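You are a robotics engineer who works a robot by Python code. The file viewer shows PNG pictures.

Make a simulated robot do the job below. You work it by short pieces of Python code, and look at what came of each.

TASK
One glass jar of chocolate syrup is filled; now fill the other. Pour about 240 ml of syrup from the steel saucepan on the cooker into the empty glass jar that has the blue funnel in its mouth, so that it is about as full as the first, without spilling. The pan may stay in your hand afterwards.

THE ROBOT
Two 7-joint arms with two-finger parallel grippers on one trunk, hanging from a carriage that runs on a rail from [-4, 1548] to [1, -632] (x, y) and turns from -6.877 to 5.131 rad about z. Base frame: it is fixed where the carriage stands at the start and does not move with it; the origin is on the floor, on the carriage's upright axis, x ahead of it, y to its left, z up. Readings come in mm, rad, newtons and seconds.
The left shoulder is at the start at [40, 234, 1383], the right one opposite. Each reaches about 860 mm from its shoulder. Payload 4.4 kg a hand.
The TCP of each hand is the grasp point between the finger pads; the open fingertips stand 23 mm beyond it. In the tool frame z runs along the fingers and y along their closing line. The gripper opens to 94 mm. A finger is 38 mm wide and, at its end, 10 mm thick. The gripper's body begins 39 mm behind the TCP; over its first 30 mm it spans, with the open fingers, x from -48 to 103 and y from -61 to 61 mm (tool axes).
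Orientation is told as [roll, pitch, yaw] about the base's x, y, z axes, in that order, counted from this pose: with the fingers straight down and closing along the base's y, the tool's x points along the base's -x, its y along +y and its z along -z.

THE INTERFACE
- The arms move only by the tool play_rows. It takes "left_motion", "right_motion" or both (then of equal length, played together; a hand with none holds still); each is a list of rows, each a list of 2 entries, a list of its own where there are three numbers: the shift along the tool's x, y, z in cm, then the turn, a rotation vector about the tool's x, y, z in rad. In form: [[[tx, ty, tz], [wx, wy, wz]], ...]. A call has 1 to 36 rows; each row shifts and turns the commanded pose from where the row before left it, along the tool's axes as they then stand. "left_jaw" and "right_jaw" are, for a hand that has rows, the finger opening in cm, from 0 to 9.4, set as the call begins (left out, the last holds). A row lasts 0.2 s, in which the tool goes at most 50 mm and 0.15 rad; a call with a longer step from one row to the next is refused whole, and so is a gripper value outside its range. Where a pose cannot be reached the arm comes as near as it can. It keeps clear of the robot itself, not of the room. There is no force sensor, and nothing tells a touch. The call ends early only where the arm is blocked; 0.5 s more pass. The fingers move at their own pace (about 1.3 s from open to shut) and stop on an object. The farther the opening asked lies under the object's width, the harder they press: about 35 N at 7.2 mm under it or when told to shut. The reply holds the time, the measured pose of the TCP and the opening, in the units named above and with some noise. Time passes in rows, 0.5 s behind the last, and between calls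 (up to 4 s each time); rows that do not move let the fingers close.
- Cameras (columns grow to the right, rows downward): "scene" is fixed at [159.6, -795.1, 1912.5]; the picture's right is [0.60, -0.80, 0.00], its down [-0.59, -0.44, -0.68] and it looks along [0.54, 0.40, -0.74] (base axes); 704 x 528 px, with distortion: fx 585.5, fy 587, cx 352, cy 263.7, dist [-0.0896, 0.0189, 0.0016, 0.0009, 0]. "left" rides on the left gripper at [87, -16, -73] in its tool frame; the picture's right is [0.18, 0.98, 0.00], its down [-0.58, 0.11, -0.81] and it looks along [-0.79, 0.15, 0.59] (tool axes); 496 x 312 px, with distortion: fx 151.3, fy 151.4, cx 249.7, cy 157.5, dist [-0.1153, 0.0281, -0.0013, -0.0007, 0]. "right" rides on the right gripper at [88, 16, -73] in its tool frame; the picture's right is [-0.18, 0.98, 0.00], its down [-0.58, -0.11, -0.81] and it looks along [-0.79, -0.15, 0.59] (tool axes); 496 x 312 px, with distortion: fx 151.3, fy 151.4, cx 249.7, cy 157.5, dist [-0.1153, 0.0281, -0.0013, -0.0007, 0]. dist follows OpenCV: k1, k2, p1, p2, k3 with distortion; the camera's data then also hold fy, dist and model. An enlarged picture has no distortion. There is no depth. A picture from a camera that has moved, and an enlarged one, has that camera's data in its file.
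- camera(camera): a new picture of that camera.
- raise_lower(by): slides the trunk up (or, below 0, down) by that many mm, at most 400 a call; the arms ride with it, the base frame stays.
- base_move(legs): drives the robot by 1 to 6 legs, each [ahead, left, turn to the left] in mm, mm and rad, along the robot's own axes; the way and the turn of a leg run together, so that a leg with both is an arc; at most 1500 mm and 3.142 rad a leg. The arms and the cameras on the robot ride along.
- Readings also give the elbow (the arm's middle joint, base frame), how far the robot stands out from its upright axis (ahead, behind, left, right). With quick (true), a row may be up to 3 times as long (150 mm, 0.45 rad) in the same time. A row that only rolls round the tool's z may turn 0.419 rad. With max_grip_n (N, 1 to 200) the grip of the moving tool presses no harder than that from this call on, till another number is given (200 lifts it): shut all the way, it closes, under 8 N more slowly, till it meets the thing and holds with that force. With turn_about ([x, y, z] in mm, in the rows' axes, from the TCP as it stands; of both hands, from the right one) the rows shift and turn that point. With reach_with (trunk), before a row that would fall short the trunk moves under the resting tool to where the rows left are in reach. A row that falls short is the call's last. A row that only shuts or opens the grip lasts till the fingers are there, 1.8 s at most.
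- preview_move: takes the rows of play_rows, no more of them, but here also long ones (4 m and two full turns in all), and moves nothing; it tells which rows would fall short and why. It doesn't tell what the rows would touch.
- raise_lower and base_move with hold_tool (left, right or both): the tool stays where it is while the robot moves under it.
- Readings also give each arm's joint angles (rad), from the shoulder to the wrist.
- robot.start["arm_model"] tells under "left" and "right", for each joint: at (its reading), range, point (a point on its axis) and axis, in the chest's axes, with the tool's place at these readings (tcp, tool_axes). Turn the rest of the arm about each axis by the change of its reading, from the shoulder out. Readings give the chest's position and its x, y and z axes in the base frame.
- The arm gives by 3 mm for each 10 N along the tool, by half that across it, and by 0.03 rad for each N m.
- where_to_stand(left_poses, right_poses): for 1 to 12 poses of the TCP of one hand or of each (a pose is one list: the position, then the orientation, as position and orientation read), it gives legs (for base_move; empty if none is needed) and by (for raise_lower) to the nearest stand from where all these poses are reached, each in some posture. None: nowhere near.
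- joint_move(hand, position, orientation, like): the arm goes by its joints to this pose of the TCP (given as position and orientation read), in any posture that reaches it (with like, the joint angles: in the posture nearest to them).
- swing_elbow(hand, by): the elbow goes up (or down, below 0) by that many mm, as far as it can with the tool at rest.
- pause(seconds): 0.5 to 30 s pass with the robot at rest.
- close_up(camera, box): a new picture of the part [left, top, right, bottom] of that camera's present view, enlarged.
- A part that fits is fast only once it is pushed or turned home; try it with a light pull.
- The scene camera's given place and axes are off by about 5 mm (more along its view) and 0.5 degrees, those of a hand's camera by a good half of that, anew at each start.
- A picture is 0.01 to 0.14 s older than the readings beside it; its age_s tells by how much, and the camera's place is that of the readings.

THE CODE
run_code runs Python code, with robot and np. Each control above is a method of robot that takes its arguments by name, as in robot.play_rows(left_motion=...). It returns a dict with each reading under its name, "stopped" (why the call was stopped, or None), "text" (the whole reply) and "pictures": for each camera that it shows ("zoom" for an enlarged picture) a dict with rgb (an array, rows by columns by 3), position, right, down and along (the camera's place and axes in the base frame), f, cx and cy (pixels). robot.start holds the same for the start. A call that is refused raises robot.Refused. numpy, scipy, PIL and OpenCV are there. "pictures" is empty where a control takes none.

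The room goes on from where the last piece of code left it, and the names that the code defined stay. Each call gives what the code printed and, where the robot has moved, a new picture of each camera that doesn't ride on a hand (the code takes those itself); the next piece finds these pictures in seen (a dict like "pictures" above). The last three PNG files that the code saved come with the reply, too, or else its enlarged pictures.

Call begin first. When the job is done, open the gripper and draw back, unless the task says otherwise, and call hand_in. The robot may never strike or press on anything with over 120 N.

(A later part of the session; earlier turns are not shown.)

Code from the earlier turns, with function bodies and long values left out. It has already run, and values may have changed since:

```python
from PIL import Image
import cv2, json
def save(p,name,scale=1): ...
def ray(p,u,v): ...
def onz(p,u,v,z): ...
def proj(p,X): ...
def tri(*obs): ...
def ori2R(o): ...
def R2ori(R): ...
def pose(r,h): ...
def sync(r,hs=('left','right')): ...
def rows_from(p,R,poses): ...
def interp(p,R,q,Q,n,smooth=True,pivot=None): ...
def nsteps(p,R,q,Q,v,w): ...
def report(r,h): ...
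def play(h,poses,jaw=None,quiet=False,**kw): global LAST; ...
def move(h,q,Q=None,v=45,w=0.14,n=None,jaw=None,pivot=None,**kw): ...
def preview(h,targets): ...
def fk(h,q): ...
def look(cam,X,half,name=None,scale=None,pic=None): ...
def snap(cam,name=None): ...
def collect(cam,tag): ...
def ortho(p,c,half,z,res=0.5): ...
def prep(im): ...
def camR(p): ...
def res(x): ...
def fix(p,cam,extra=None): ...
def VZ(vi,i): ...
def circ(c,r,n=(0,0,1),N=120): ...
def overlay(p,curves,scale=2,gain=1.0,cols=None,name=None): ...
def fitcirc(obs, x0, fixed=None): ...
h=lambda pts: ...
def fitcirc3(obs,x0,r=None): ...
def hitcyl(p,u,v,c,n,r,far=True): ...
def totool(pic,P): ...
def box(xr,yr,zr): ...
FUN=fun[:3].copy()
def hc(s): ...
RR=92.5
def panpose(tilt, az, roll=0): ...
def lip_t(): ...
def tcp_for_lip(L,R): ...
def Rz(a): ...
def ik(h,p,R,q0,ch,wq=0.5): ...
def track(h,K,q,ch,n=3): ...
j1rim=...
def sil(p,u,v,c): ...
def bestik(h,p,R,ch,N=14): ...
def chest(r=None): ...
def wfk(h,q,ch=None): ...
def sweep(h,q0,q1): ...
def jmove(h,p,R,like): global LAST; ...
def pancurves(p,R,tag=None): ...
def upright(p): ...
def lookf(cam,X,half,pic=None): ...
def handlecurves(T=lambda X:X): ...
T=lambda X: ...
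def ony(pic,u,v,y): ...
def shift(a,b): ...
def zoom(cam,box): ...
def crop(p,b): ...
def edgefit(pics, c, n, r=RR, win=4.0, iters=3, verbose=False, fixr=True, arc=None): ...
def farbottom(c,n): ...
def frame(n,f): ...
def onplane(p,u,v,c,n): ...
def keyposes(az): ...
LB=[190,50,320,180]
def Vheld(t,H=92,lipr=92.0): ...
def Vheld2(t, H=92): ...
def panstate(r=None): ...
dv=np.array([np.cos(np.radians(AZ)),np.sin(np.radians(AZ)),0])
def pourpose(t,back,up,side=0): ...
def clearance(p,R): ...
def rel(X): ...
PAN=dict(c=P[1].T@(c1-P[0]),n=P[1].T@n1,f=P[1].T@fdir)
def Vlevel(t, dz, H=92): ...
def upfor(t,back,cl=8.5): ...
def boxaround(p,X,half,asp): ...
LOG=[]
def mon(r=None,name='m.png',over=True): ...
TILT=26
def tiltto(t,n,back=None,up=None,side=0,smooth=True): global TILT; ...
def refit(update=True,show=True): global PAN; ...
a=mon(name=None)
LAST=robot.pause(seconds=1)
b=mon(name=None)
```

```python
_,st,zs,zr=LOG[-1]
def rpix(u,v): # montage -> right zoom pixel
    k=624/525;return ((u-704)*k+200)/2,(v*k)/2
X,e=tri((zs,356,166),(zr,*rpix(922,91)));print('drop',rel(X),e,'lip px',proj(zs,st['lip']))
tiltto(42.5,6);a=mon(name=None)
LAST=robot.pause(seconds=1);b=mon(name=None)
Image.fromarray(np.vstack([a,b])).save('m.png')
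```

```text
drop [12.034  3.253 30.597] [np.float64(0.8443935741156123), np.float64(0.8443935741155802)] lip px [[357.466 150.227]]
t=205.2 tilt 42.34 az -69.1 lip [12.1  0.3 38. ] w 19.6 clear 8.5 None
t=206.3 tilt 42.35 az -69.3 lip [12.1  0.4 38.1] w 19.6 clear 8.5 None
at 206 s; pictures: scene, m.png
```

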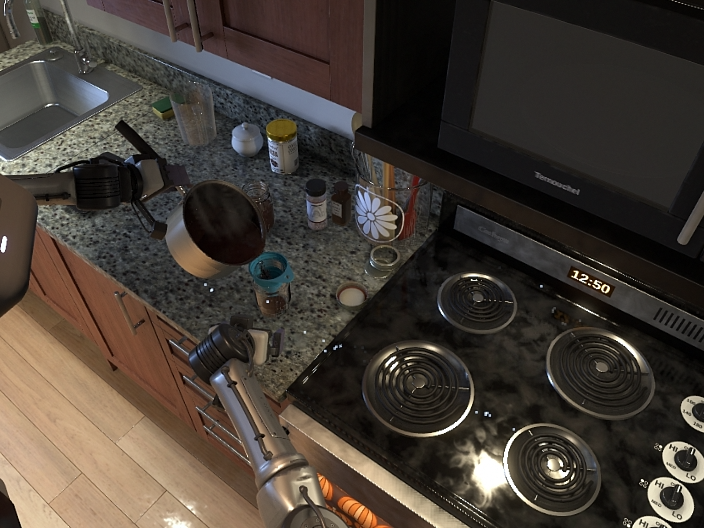

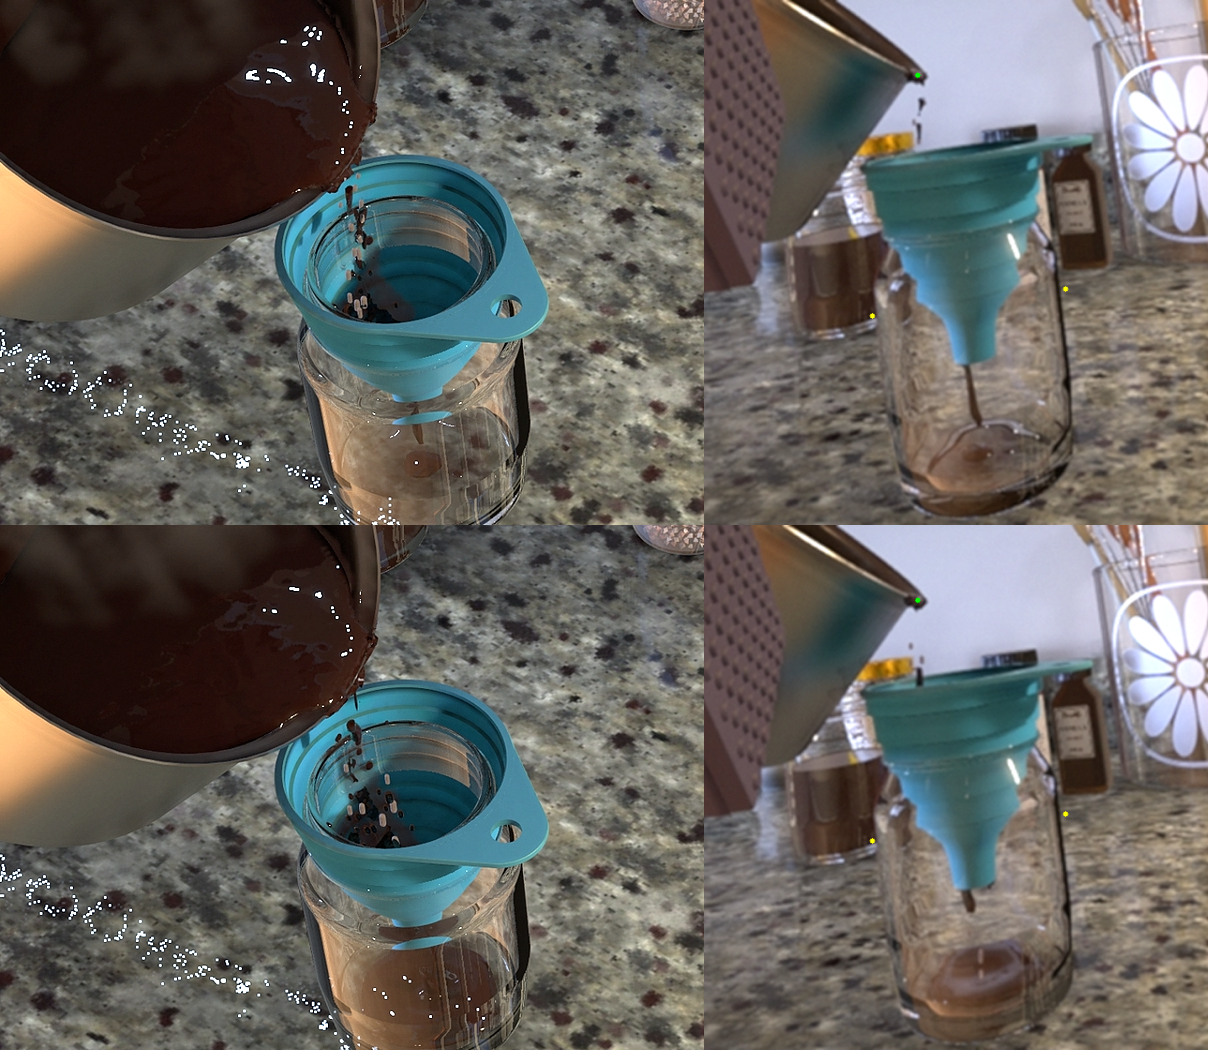

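```python
BACK=8
tiltto(43.5,6);a=mon(name=None)
tiltto(44.5,6);b=mon(name=None)
Image.fromarray(np.vstack([a,b])).save('m.png')
```

```text
t=211.9 tilt 43.40 az -69.4 lip [ 6.9  0.7 40.8] w 19.7 clear 7.5 None
t=213.5 tilt 44.19 az -69.4 lip [ 6.7 -0.9 39.7] w 19.7 clear 7.4 None
at 213 s; pictures: scene, m.png
```

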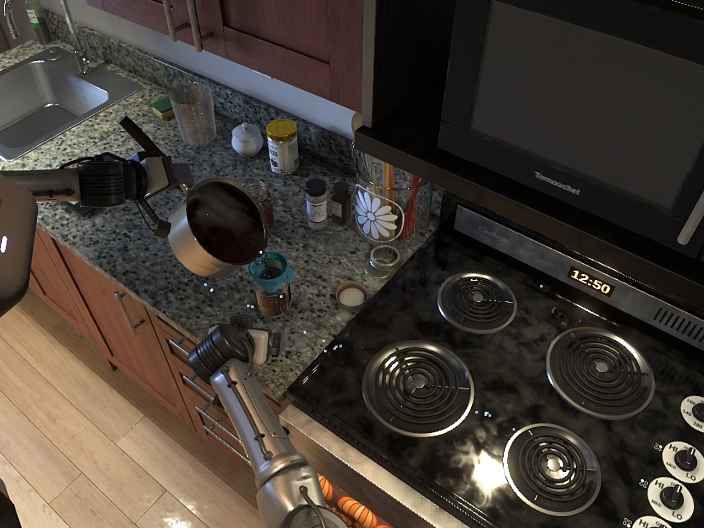

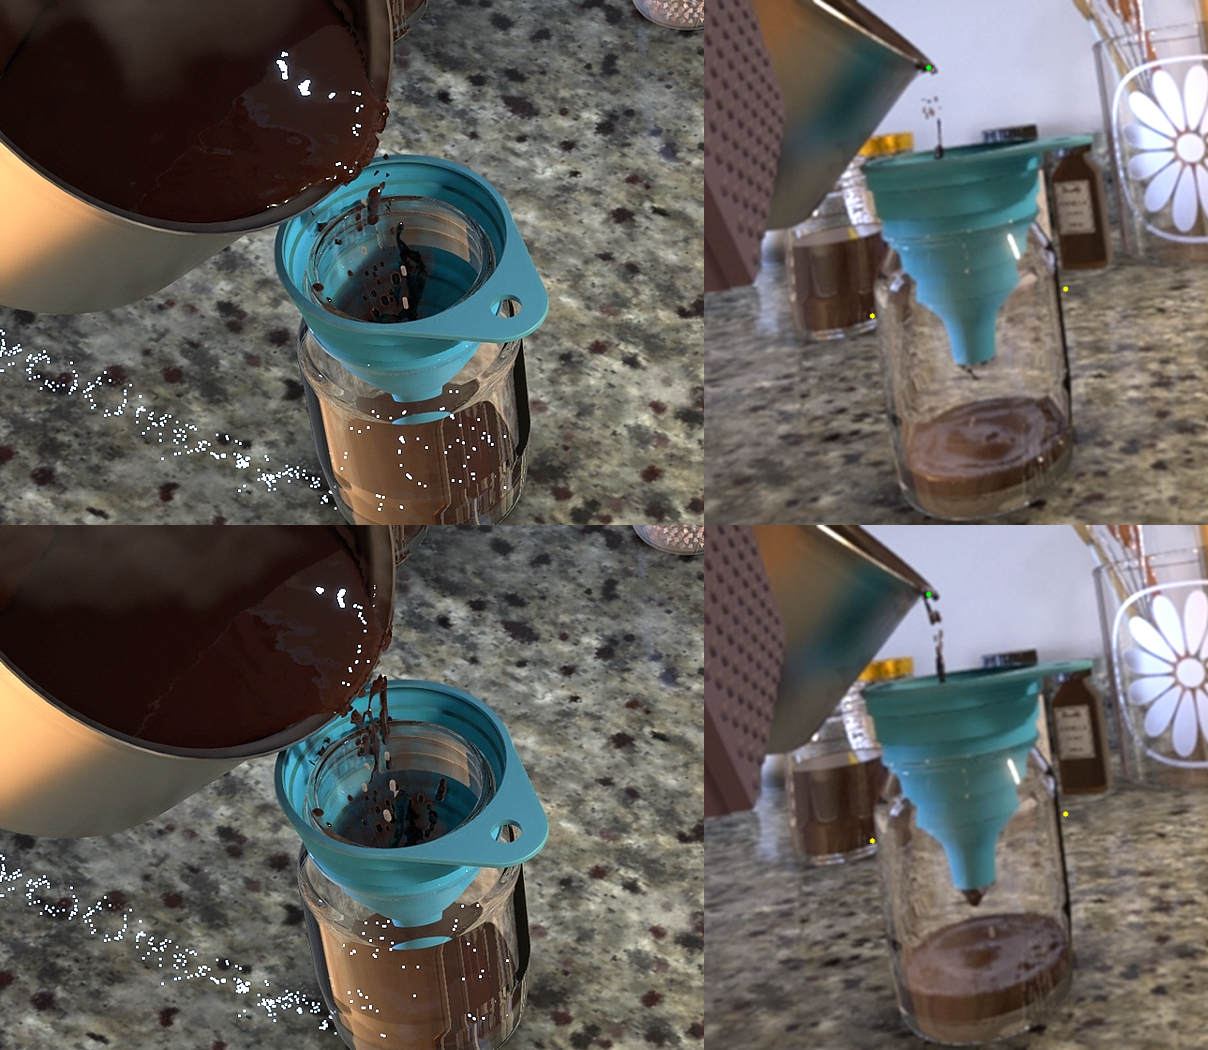

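```python
ZU=np.array([0,0,1.])
def lvl(zr,u,v,r=36.5): return hitcyl(zr,u,v,FUN,ZU,r,False)[2]
print('level before',lvl(LOG[-1][3],*rpix(990,470)))
tiltto(45.7,10,smooth=False);a=mon(name=None)
tiltto(47,11,smooth=False);b=mon(name=None)
Image.fromarray(np.vstack([a,b])).save('m.png')
def jarview(name='j.png',zs_=(930,940,950,960,970,979,990)):
    z=lookf('right',[FUN[0],FUN[1],965],105)
    tocam=z['position']-FUN;tocam[2]=0;tocam/=np.linalg.norm(tocam);a0=np.arctan2(tocam[1],tocam[0])
    cs=[np.array([[FUN[0]+36.5*np.cos(a0+t),FUN[1]+36.5*np.sin(a0+t),zz] for zz in zs_ if zz!=979 for t in np.linspace(-0.15,0.15,4)]),np.array([[FUN[0]+36.5*np.cos(a0+t),FUN[1]+36.5*np.sin(a0+t),979] for t in np.linspace(-1.2,1.2,14)])]
    overlay(z,cs,2,1.6,name=name);return z
zj=jarview()
```

```text
level before 929.7694237037193
t=219.9 tilt 45.74 az -69.5 lip [ 8.2  0.6 38.5] w 19.6 clear 9.0 None
t=222.7 tilt 47.00 az -69.3 lip [ 6.9 -0.  35.7] w 19.6 clear 7.2 None
at 223 s; pictures: scene, m.png, j.png
```

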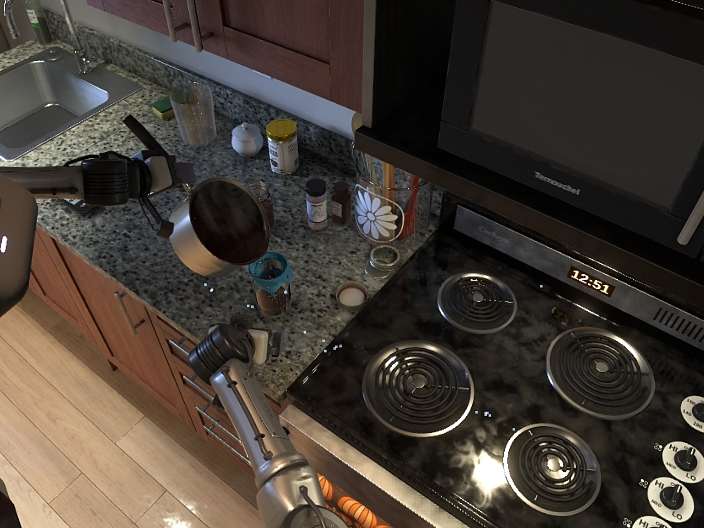

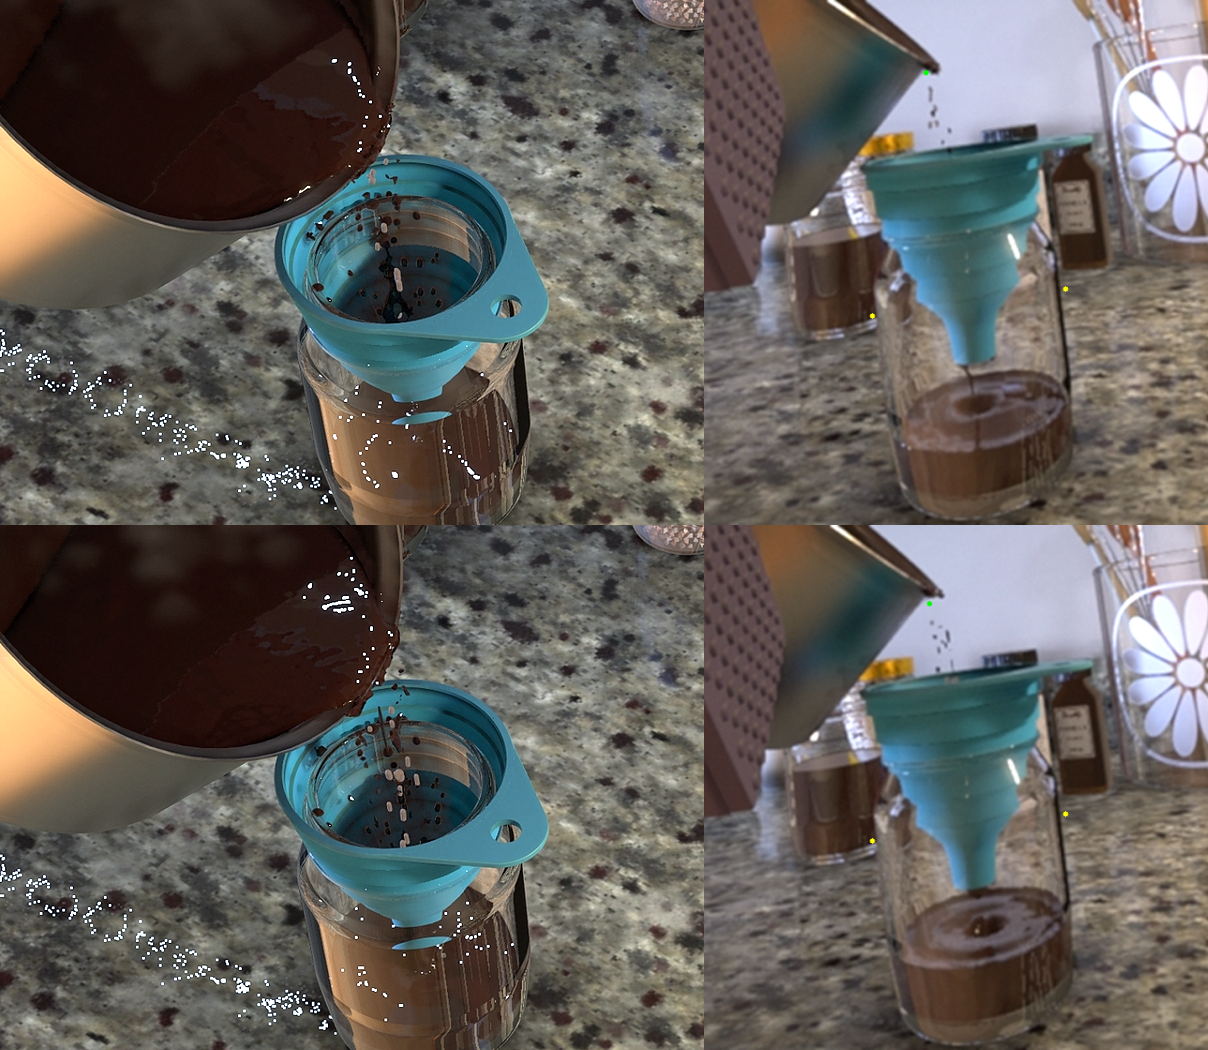

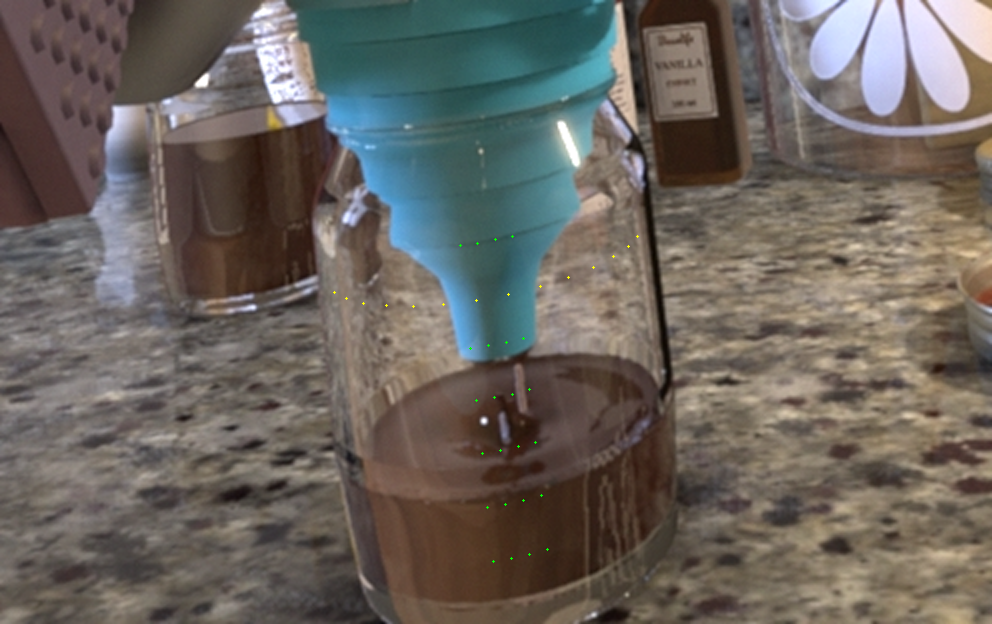

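```python
refit(True,False)
t_now=panstate()['tilt']
tiltto(t_now+1.4,11,smooth=False);a=mon(name=None)
tiltto(t_now+2.8,11,smooth=False);b=mon(name=None)
Image.fromarray(np.vstack([a,b])).save('m.png')
zj=jarview()
```

```text
dc [ 6.711  4.817 -1.806] dn [-0.008  0.02   0.022] 0.23038069743124873
45.222825298752696 -69.39095887331654 [ 7.024  7.912 35.882]
t=230.3 tilt 46.74 az -69.5 lip [ 7.4  1.1 37.1] w 19.6 clear 8.3 None
t=233.2 tilt 48.14 az -69.3 lip [ 7.8  1.  35.6] w 19.2 clear 8.7 None
at 234 s; pictures: scene, m.png, j.png
```

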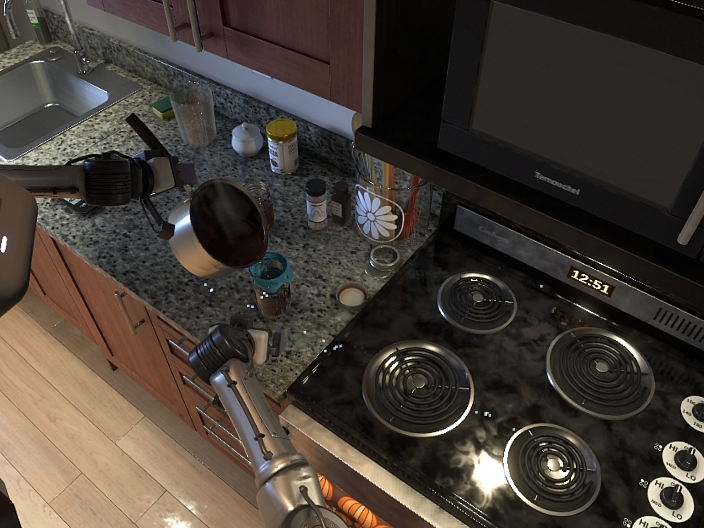

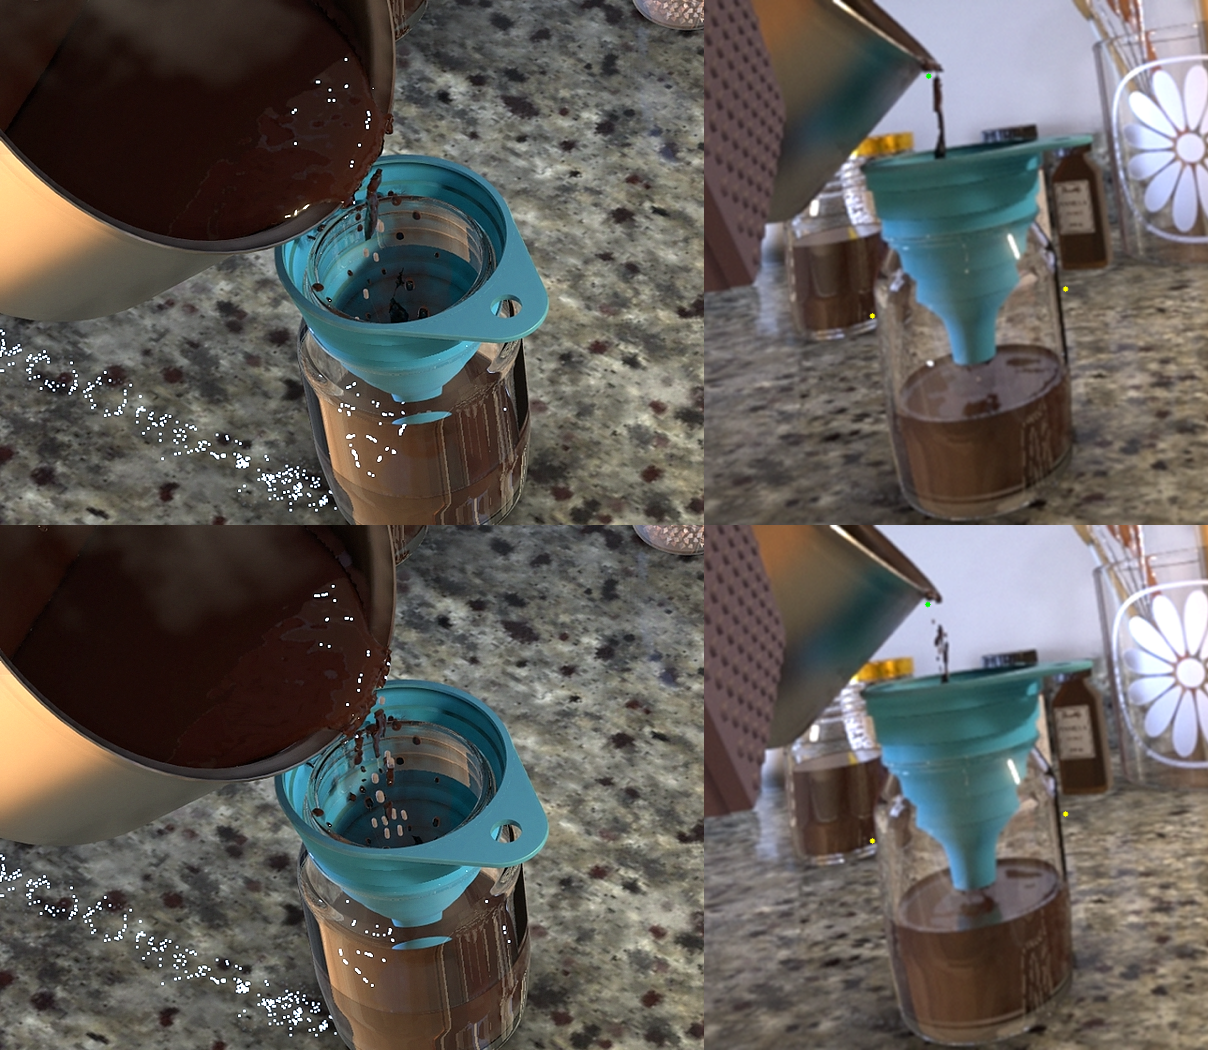

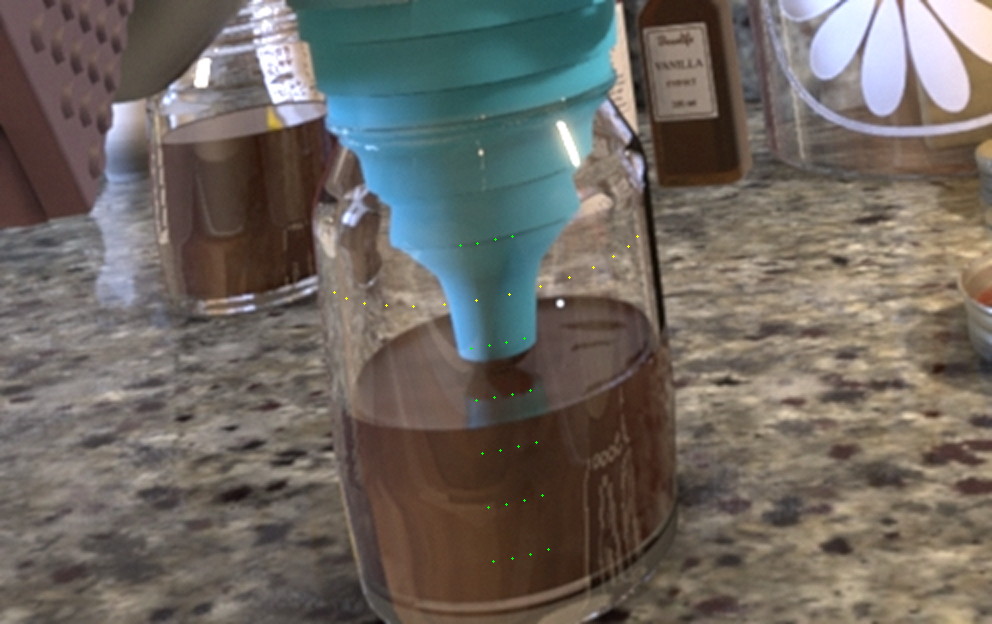

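```python
overlay(zoom('left',LB),[],2,2,name='b.png')
refit(True,False)
t_now=panstate()['tilt']
BACK=9
tiltto(t_now+1.3,11,smooth=False);a=mon(name=None)
tiltto(t_now+2.6,11,smooth=False);b=mon(name=None)
Image.fromarray(np.vstack([a,b])).save('m.png')
zj=jarview()
```

```text
dc [-0.388 -1.131 -1.509] dn [-0.     0.005  0.005] 0.24599019403053474
47.75274029107961 -69.2412569069271 [ 6.441  0.381 34.494]
t=241.1 tilt 49.04 az -69.3 lip [ 8.2  1.  34. ] w 19.2 clear 8.5 None
t=243.6 tilt 50.19 az -69.2 lip [ 6.7 -1.  33.4] w 19.2 clear 8.0 None
at 244 s; pictures: scene, b.png, m.png, j.png
```

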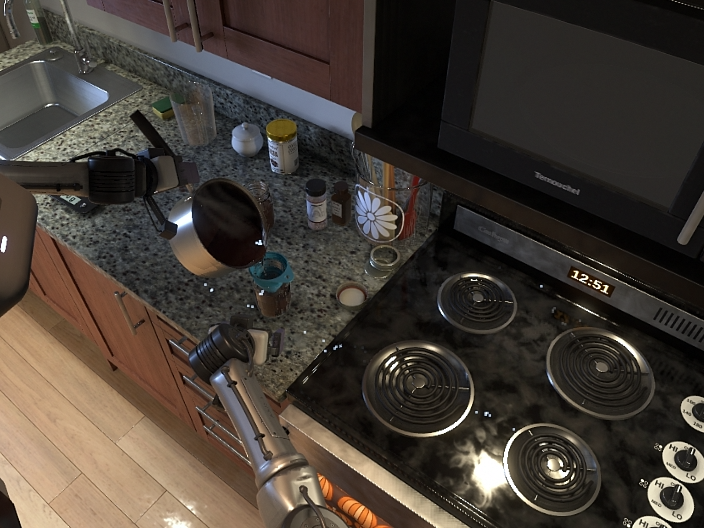

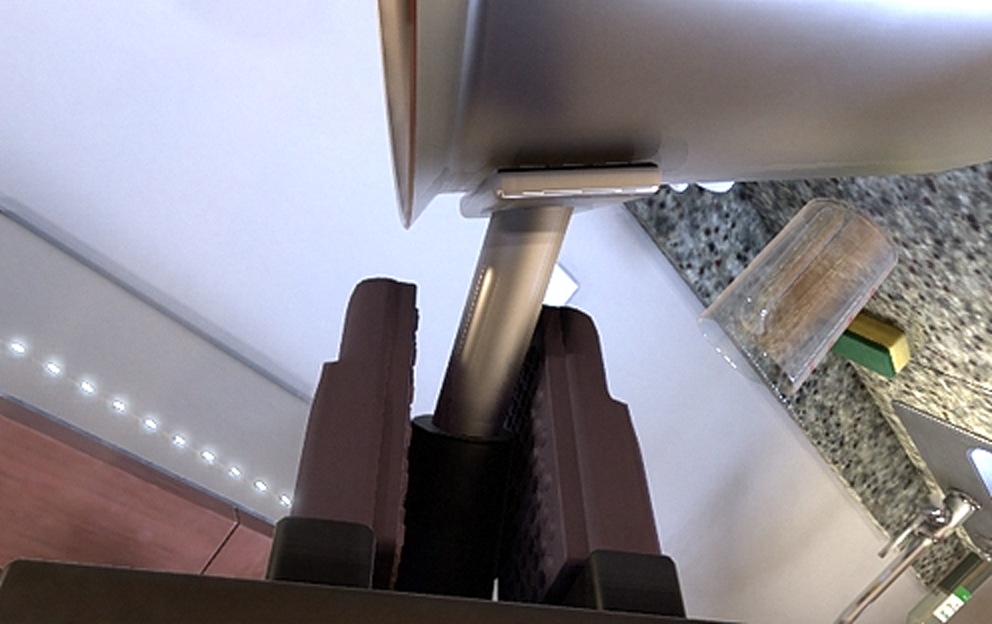

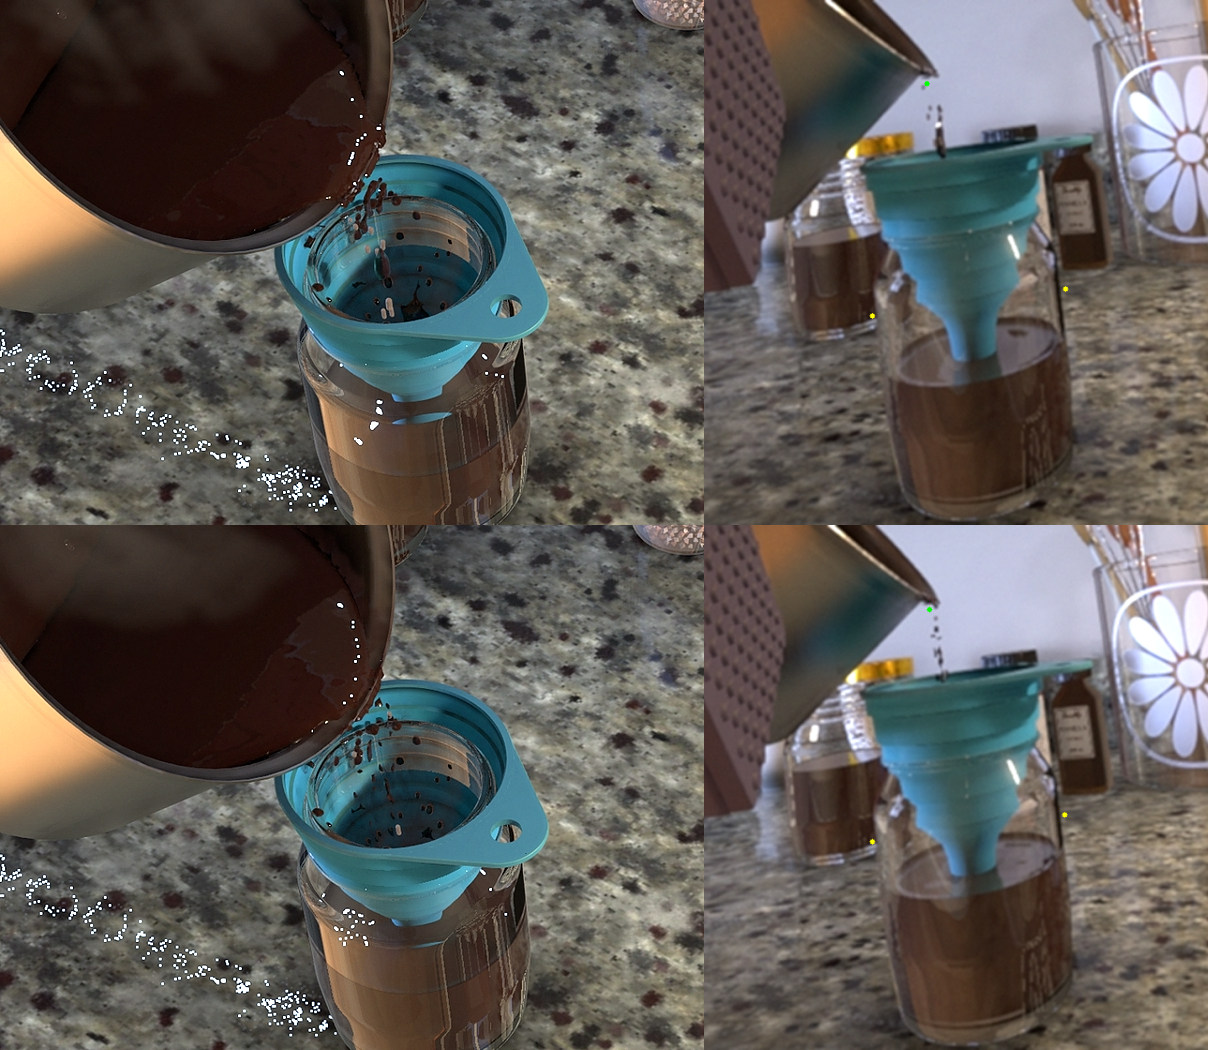

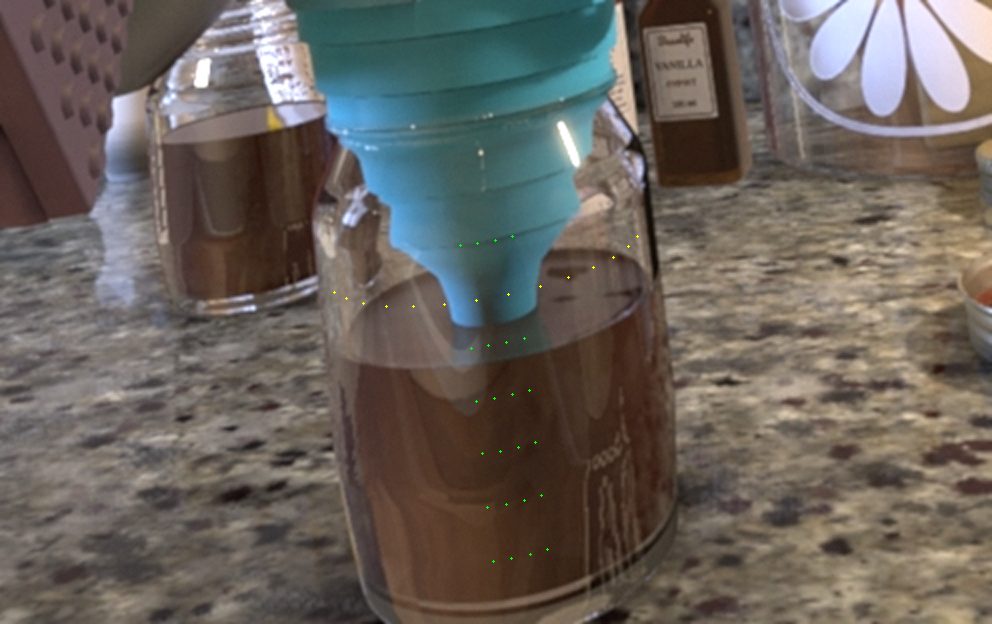

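```python
print('jar1 level',[round(hitcyl(zj,u/2,v/2,j1rim[:3],ZU,36.5,False)[2],1) for u,v in [(200,141),(240,137),(280,130)]],'jar2',round(lvl(zj,490/2,362/2),1))
def level_auto(z,lo=955,hi=995):
    tocam=z['position']-FUN;a0=np.arctan2(tocam[1],tocam[0])
    G=cv2.GaussianBlur(z['rgb'].astype(np.float32),(0,0),0.7);zz=np.arange(lo,hi,0.25);v=[]
    ts=np.r_[np.linspace(-0.9,-0.45,10),np.linspace(0.45,0.9,10)]
    for h_ in zz:
        uv=proj(z,np.stack([FUN[0]+36.5*np.cos(a0+ts),FUN[1]+36.5*np.sin(a0+ts),np.full(len(ts),h_)],1)).astype(np.float32)
        v.append(cv2.remap(G,uv[None,:,0],uv[None,:,1],cv2.INTER_LINEAR)[0,:,2].mean())
    g=np.gradient(np.array(v));return zz[np.argmax(g)]
print('auto',level_auto(zj))
zj=jarview();print('now',level_auto(zj))
tiltto(TILT+1.2,11,smooth=False);a=mon(name=None);print(level_auto(jarview()))
LAST=robot.pause(seconds=3);b=mon(name=None)
Image.fromarray(np.vstack([a,b])).save('m.png')
zj=jarview();print(level_auto(zj))
```

```text
jar1 level [np.float64(979.3), np.float64(978.6), np.float64(978.1)] jar2 966.7
auto 966.5
now 970.75
t=251.4 tilt 51.20 az -69.5 lip [ 6.4 -0.3 32.8] w 19.2 clear 8.2 None
988.25
t=254.9 tilt 51.20 az -69.5 lip [ 6.5 -0.9 32.7] w 19.2 clear 8.2 None
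989.25
at 256 s; pictures: scene, m.png, j.png
```

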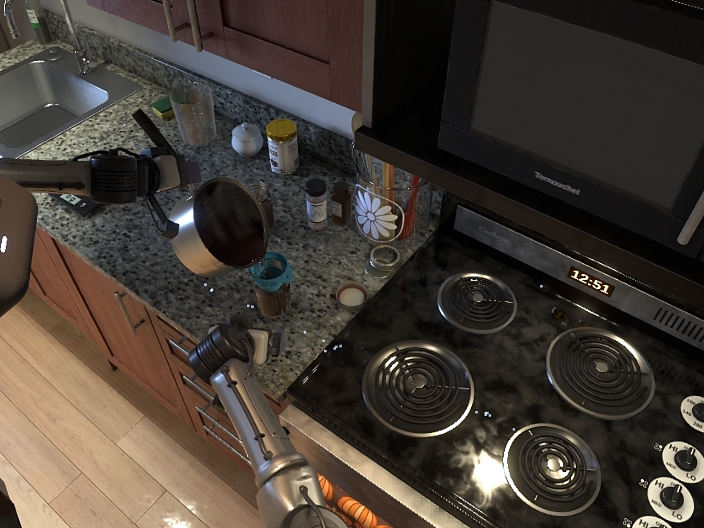

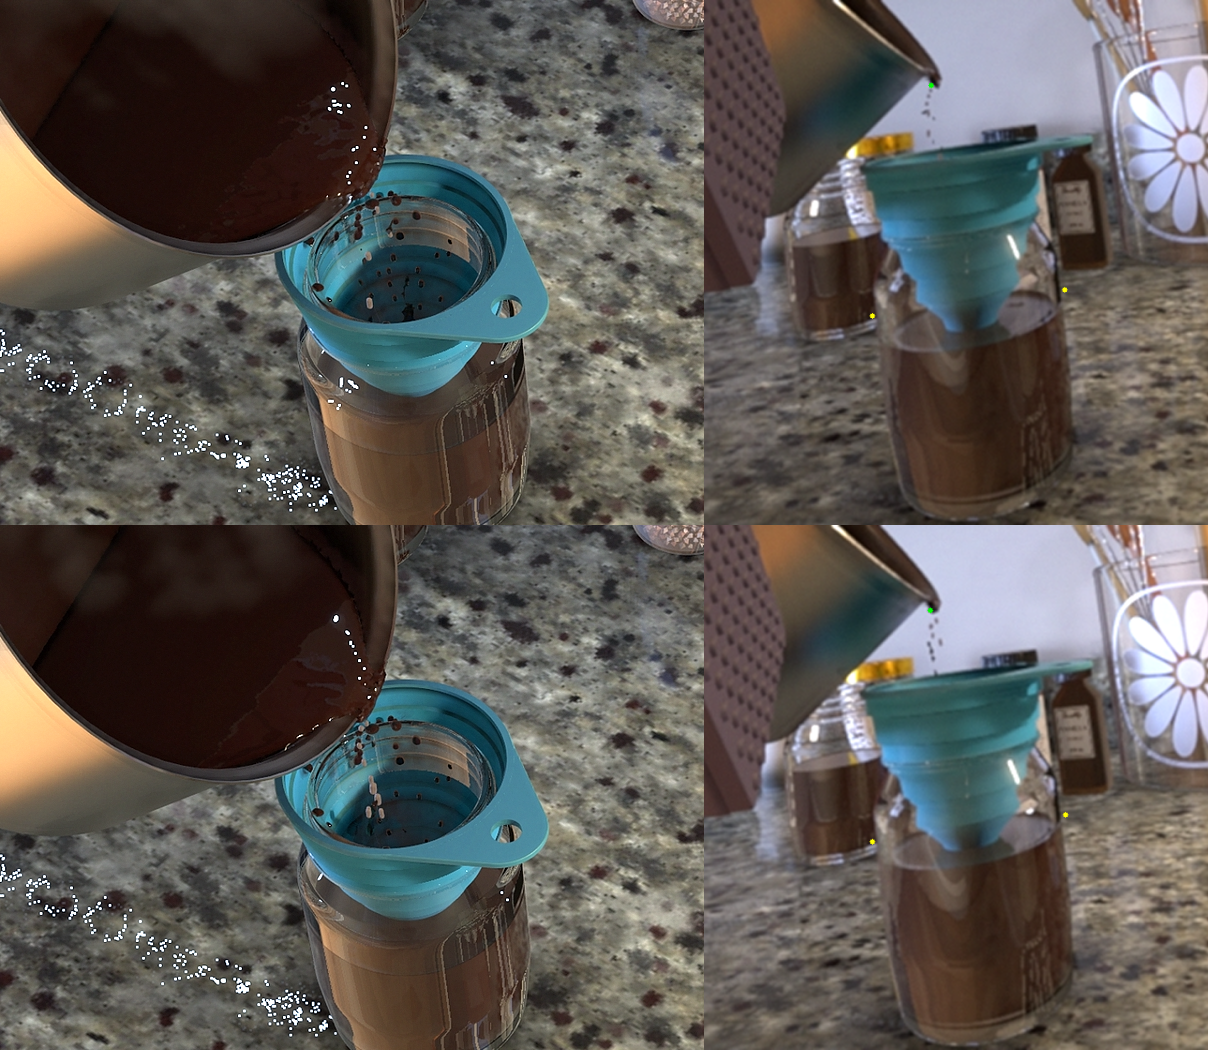

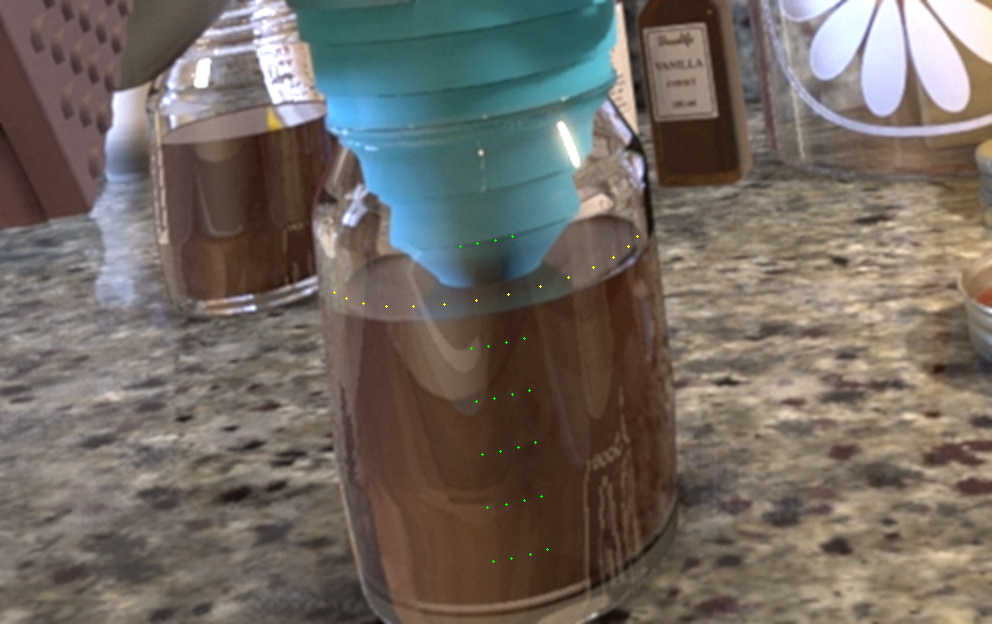

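```python
print('before',level_auto(zj,965,983))
zj=jarview();print('now',level_auto(zj,965,983))
LAST=robot.pause(seconds=0.5);mon()
```

```text
before 975.75
now 977.0
t=260.8 tilt 51.23 az -69.5 lip [ 6.6 -0.6 32.6] w 19.2 clear 8.2 None
at 261 s; pictures: scene, j.png, m.png
```

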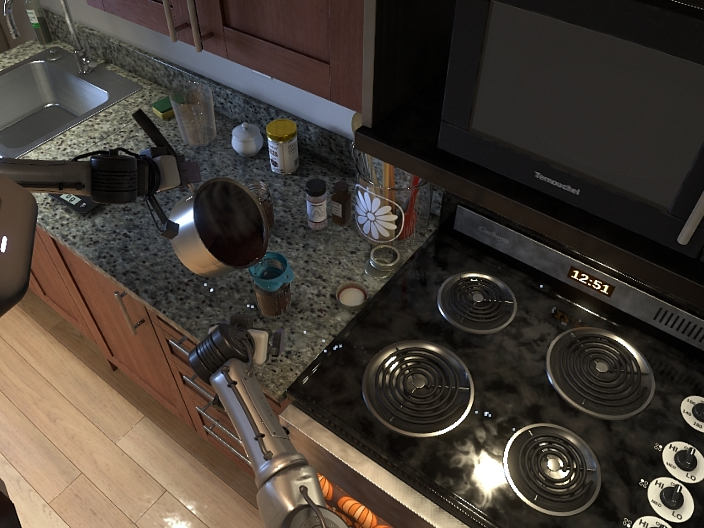

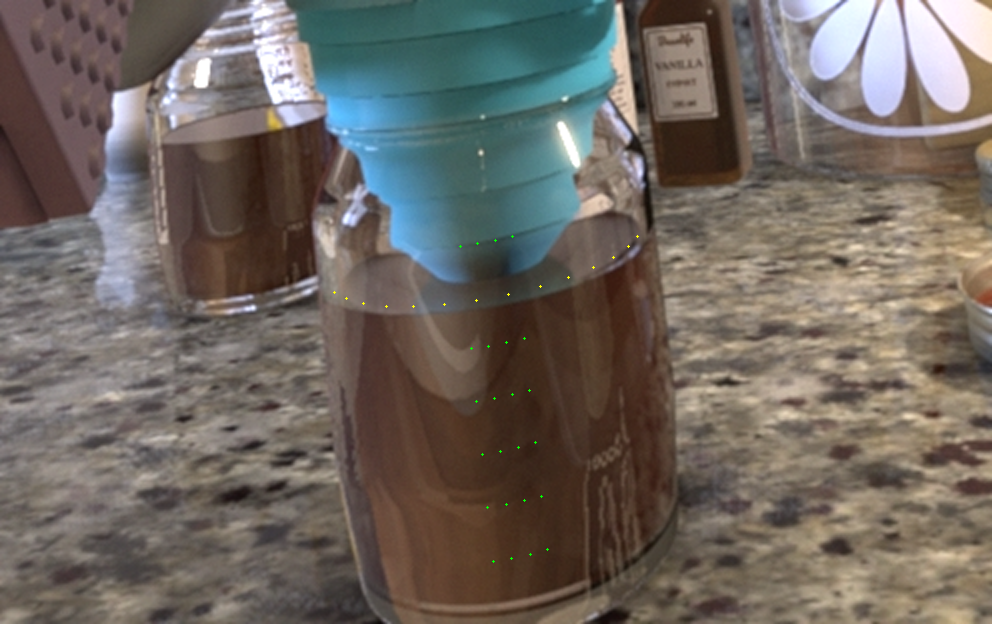

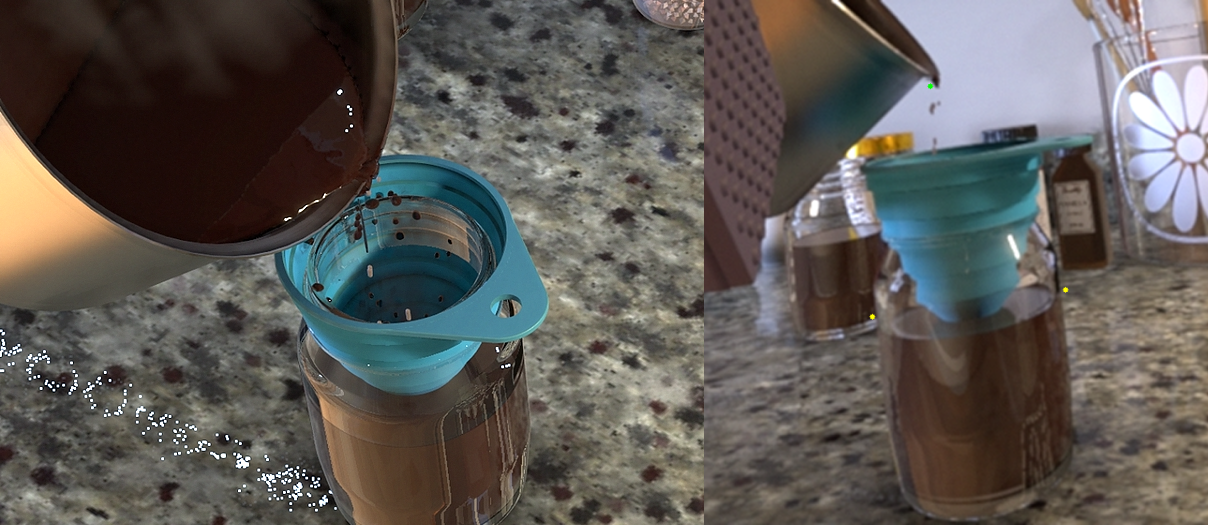

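```python
for i in range(5):
    L=level_auto(jarview(),965,983);print(L)
    if L>=978.2: break
    LAST=robot.pause(seconds=2)
tiltto(44,8,up=upfor(44,BACK)+2);a=mon(name=None)
LAST=robot.pause(seconds=4)
tiltto(36,10,back=10,up=upfor(36,10)+3)
LAST=robot.pause(seconds=4);b=mon(name=None)
Image.fromarray(np.vstack([a,b])).save('m.png')
zj=jarview();print('final',level_auto(zj,965,983))
```

```text
978.0
978.25
t=269.2 tilt 44.46 az -69.3 lip [ 9.2 -0.9 40.9] w 19.2 clear 10.2 None
t=279.5 tilt 36.03 az -69.2 lip [10.2  0.1 54. ] w 19.2 clear 11.1 None
final 978.25
at 280 s; pictures: scene, m.png, j.png
```

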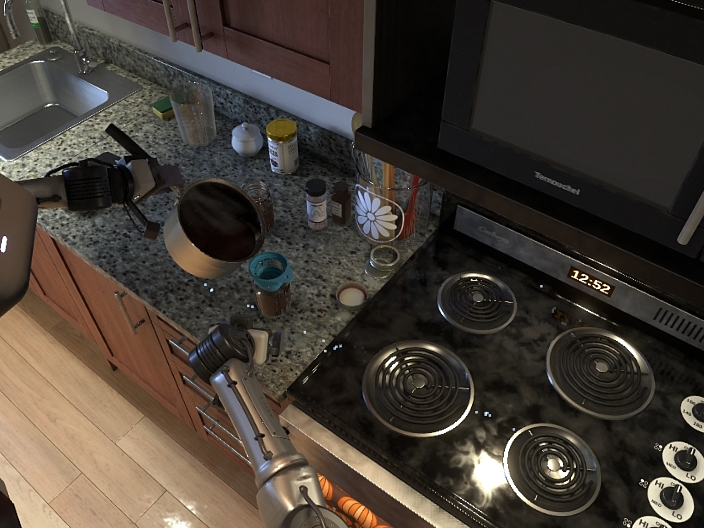

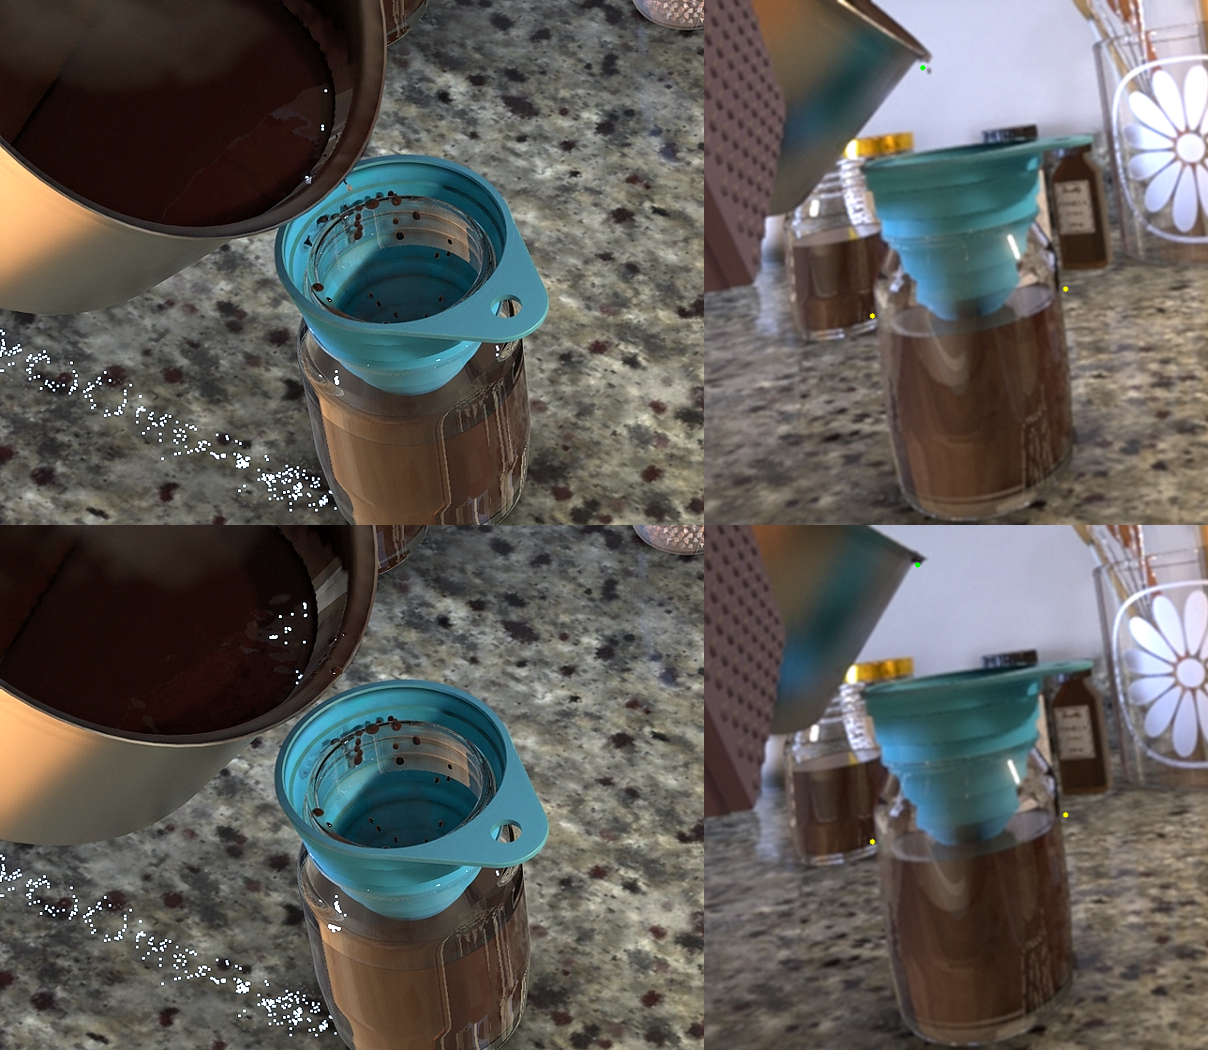

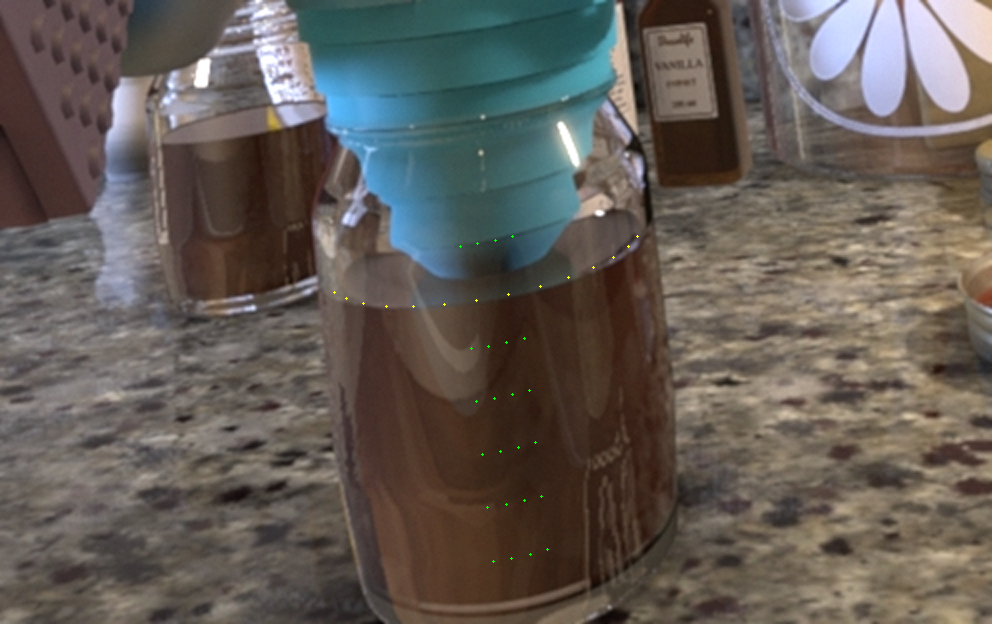

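```python
LAST=robot.pause(seconds=4)
tiltto(24,14,back=12,up=88)
tiltto(10,16,back=14,up=135)
LAST=robot.pause(seconds=4)
st=panstate();print(st['tilt'],rel(st['lip']),clearance(*pose(LAST,'left')),LAST['left_gripper_width'],LAST['left_position'],LAST['left_joint angles'])
zs=lookf('scene',FUN+[-20,40,20],200);overlay(zs,[circ(st['c'],RR,st['n'])],1.5,1.7,name='a.png')
overlay(zoom('left',LB),[],2,2,name='b.png')
zr=lookf('right',FUN+[0,20,30],220);overlay(zr,[],2,1.5,name='c.png')
```

```text
10.058127956188956 [ 11.797  -1.512 134.63 ] 40.341072771360345 19.3 [626.5, 37.2, 1216.9] [-0.738, 1.225, 0.639, 1.888, 0.511, -0.272, 2.061]
at 294 s; pictures: scene, a.png, b.png, c.png
```

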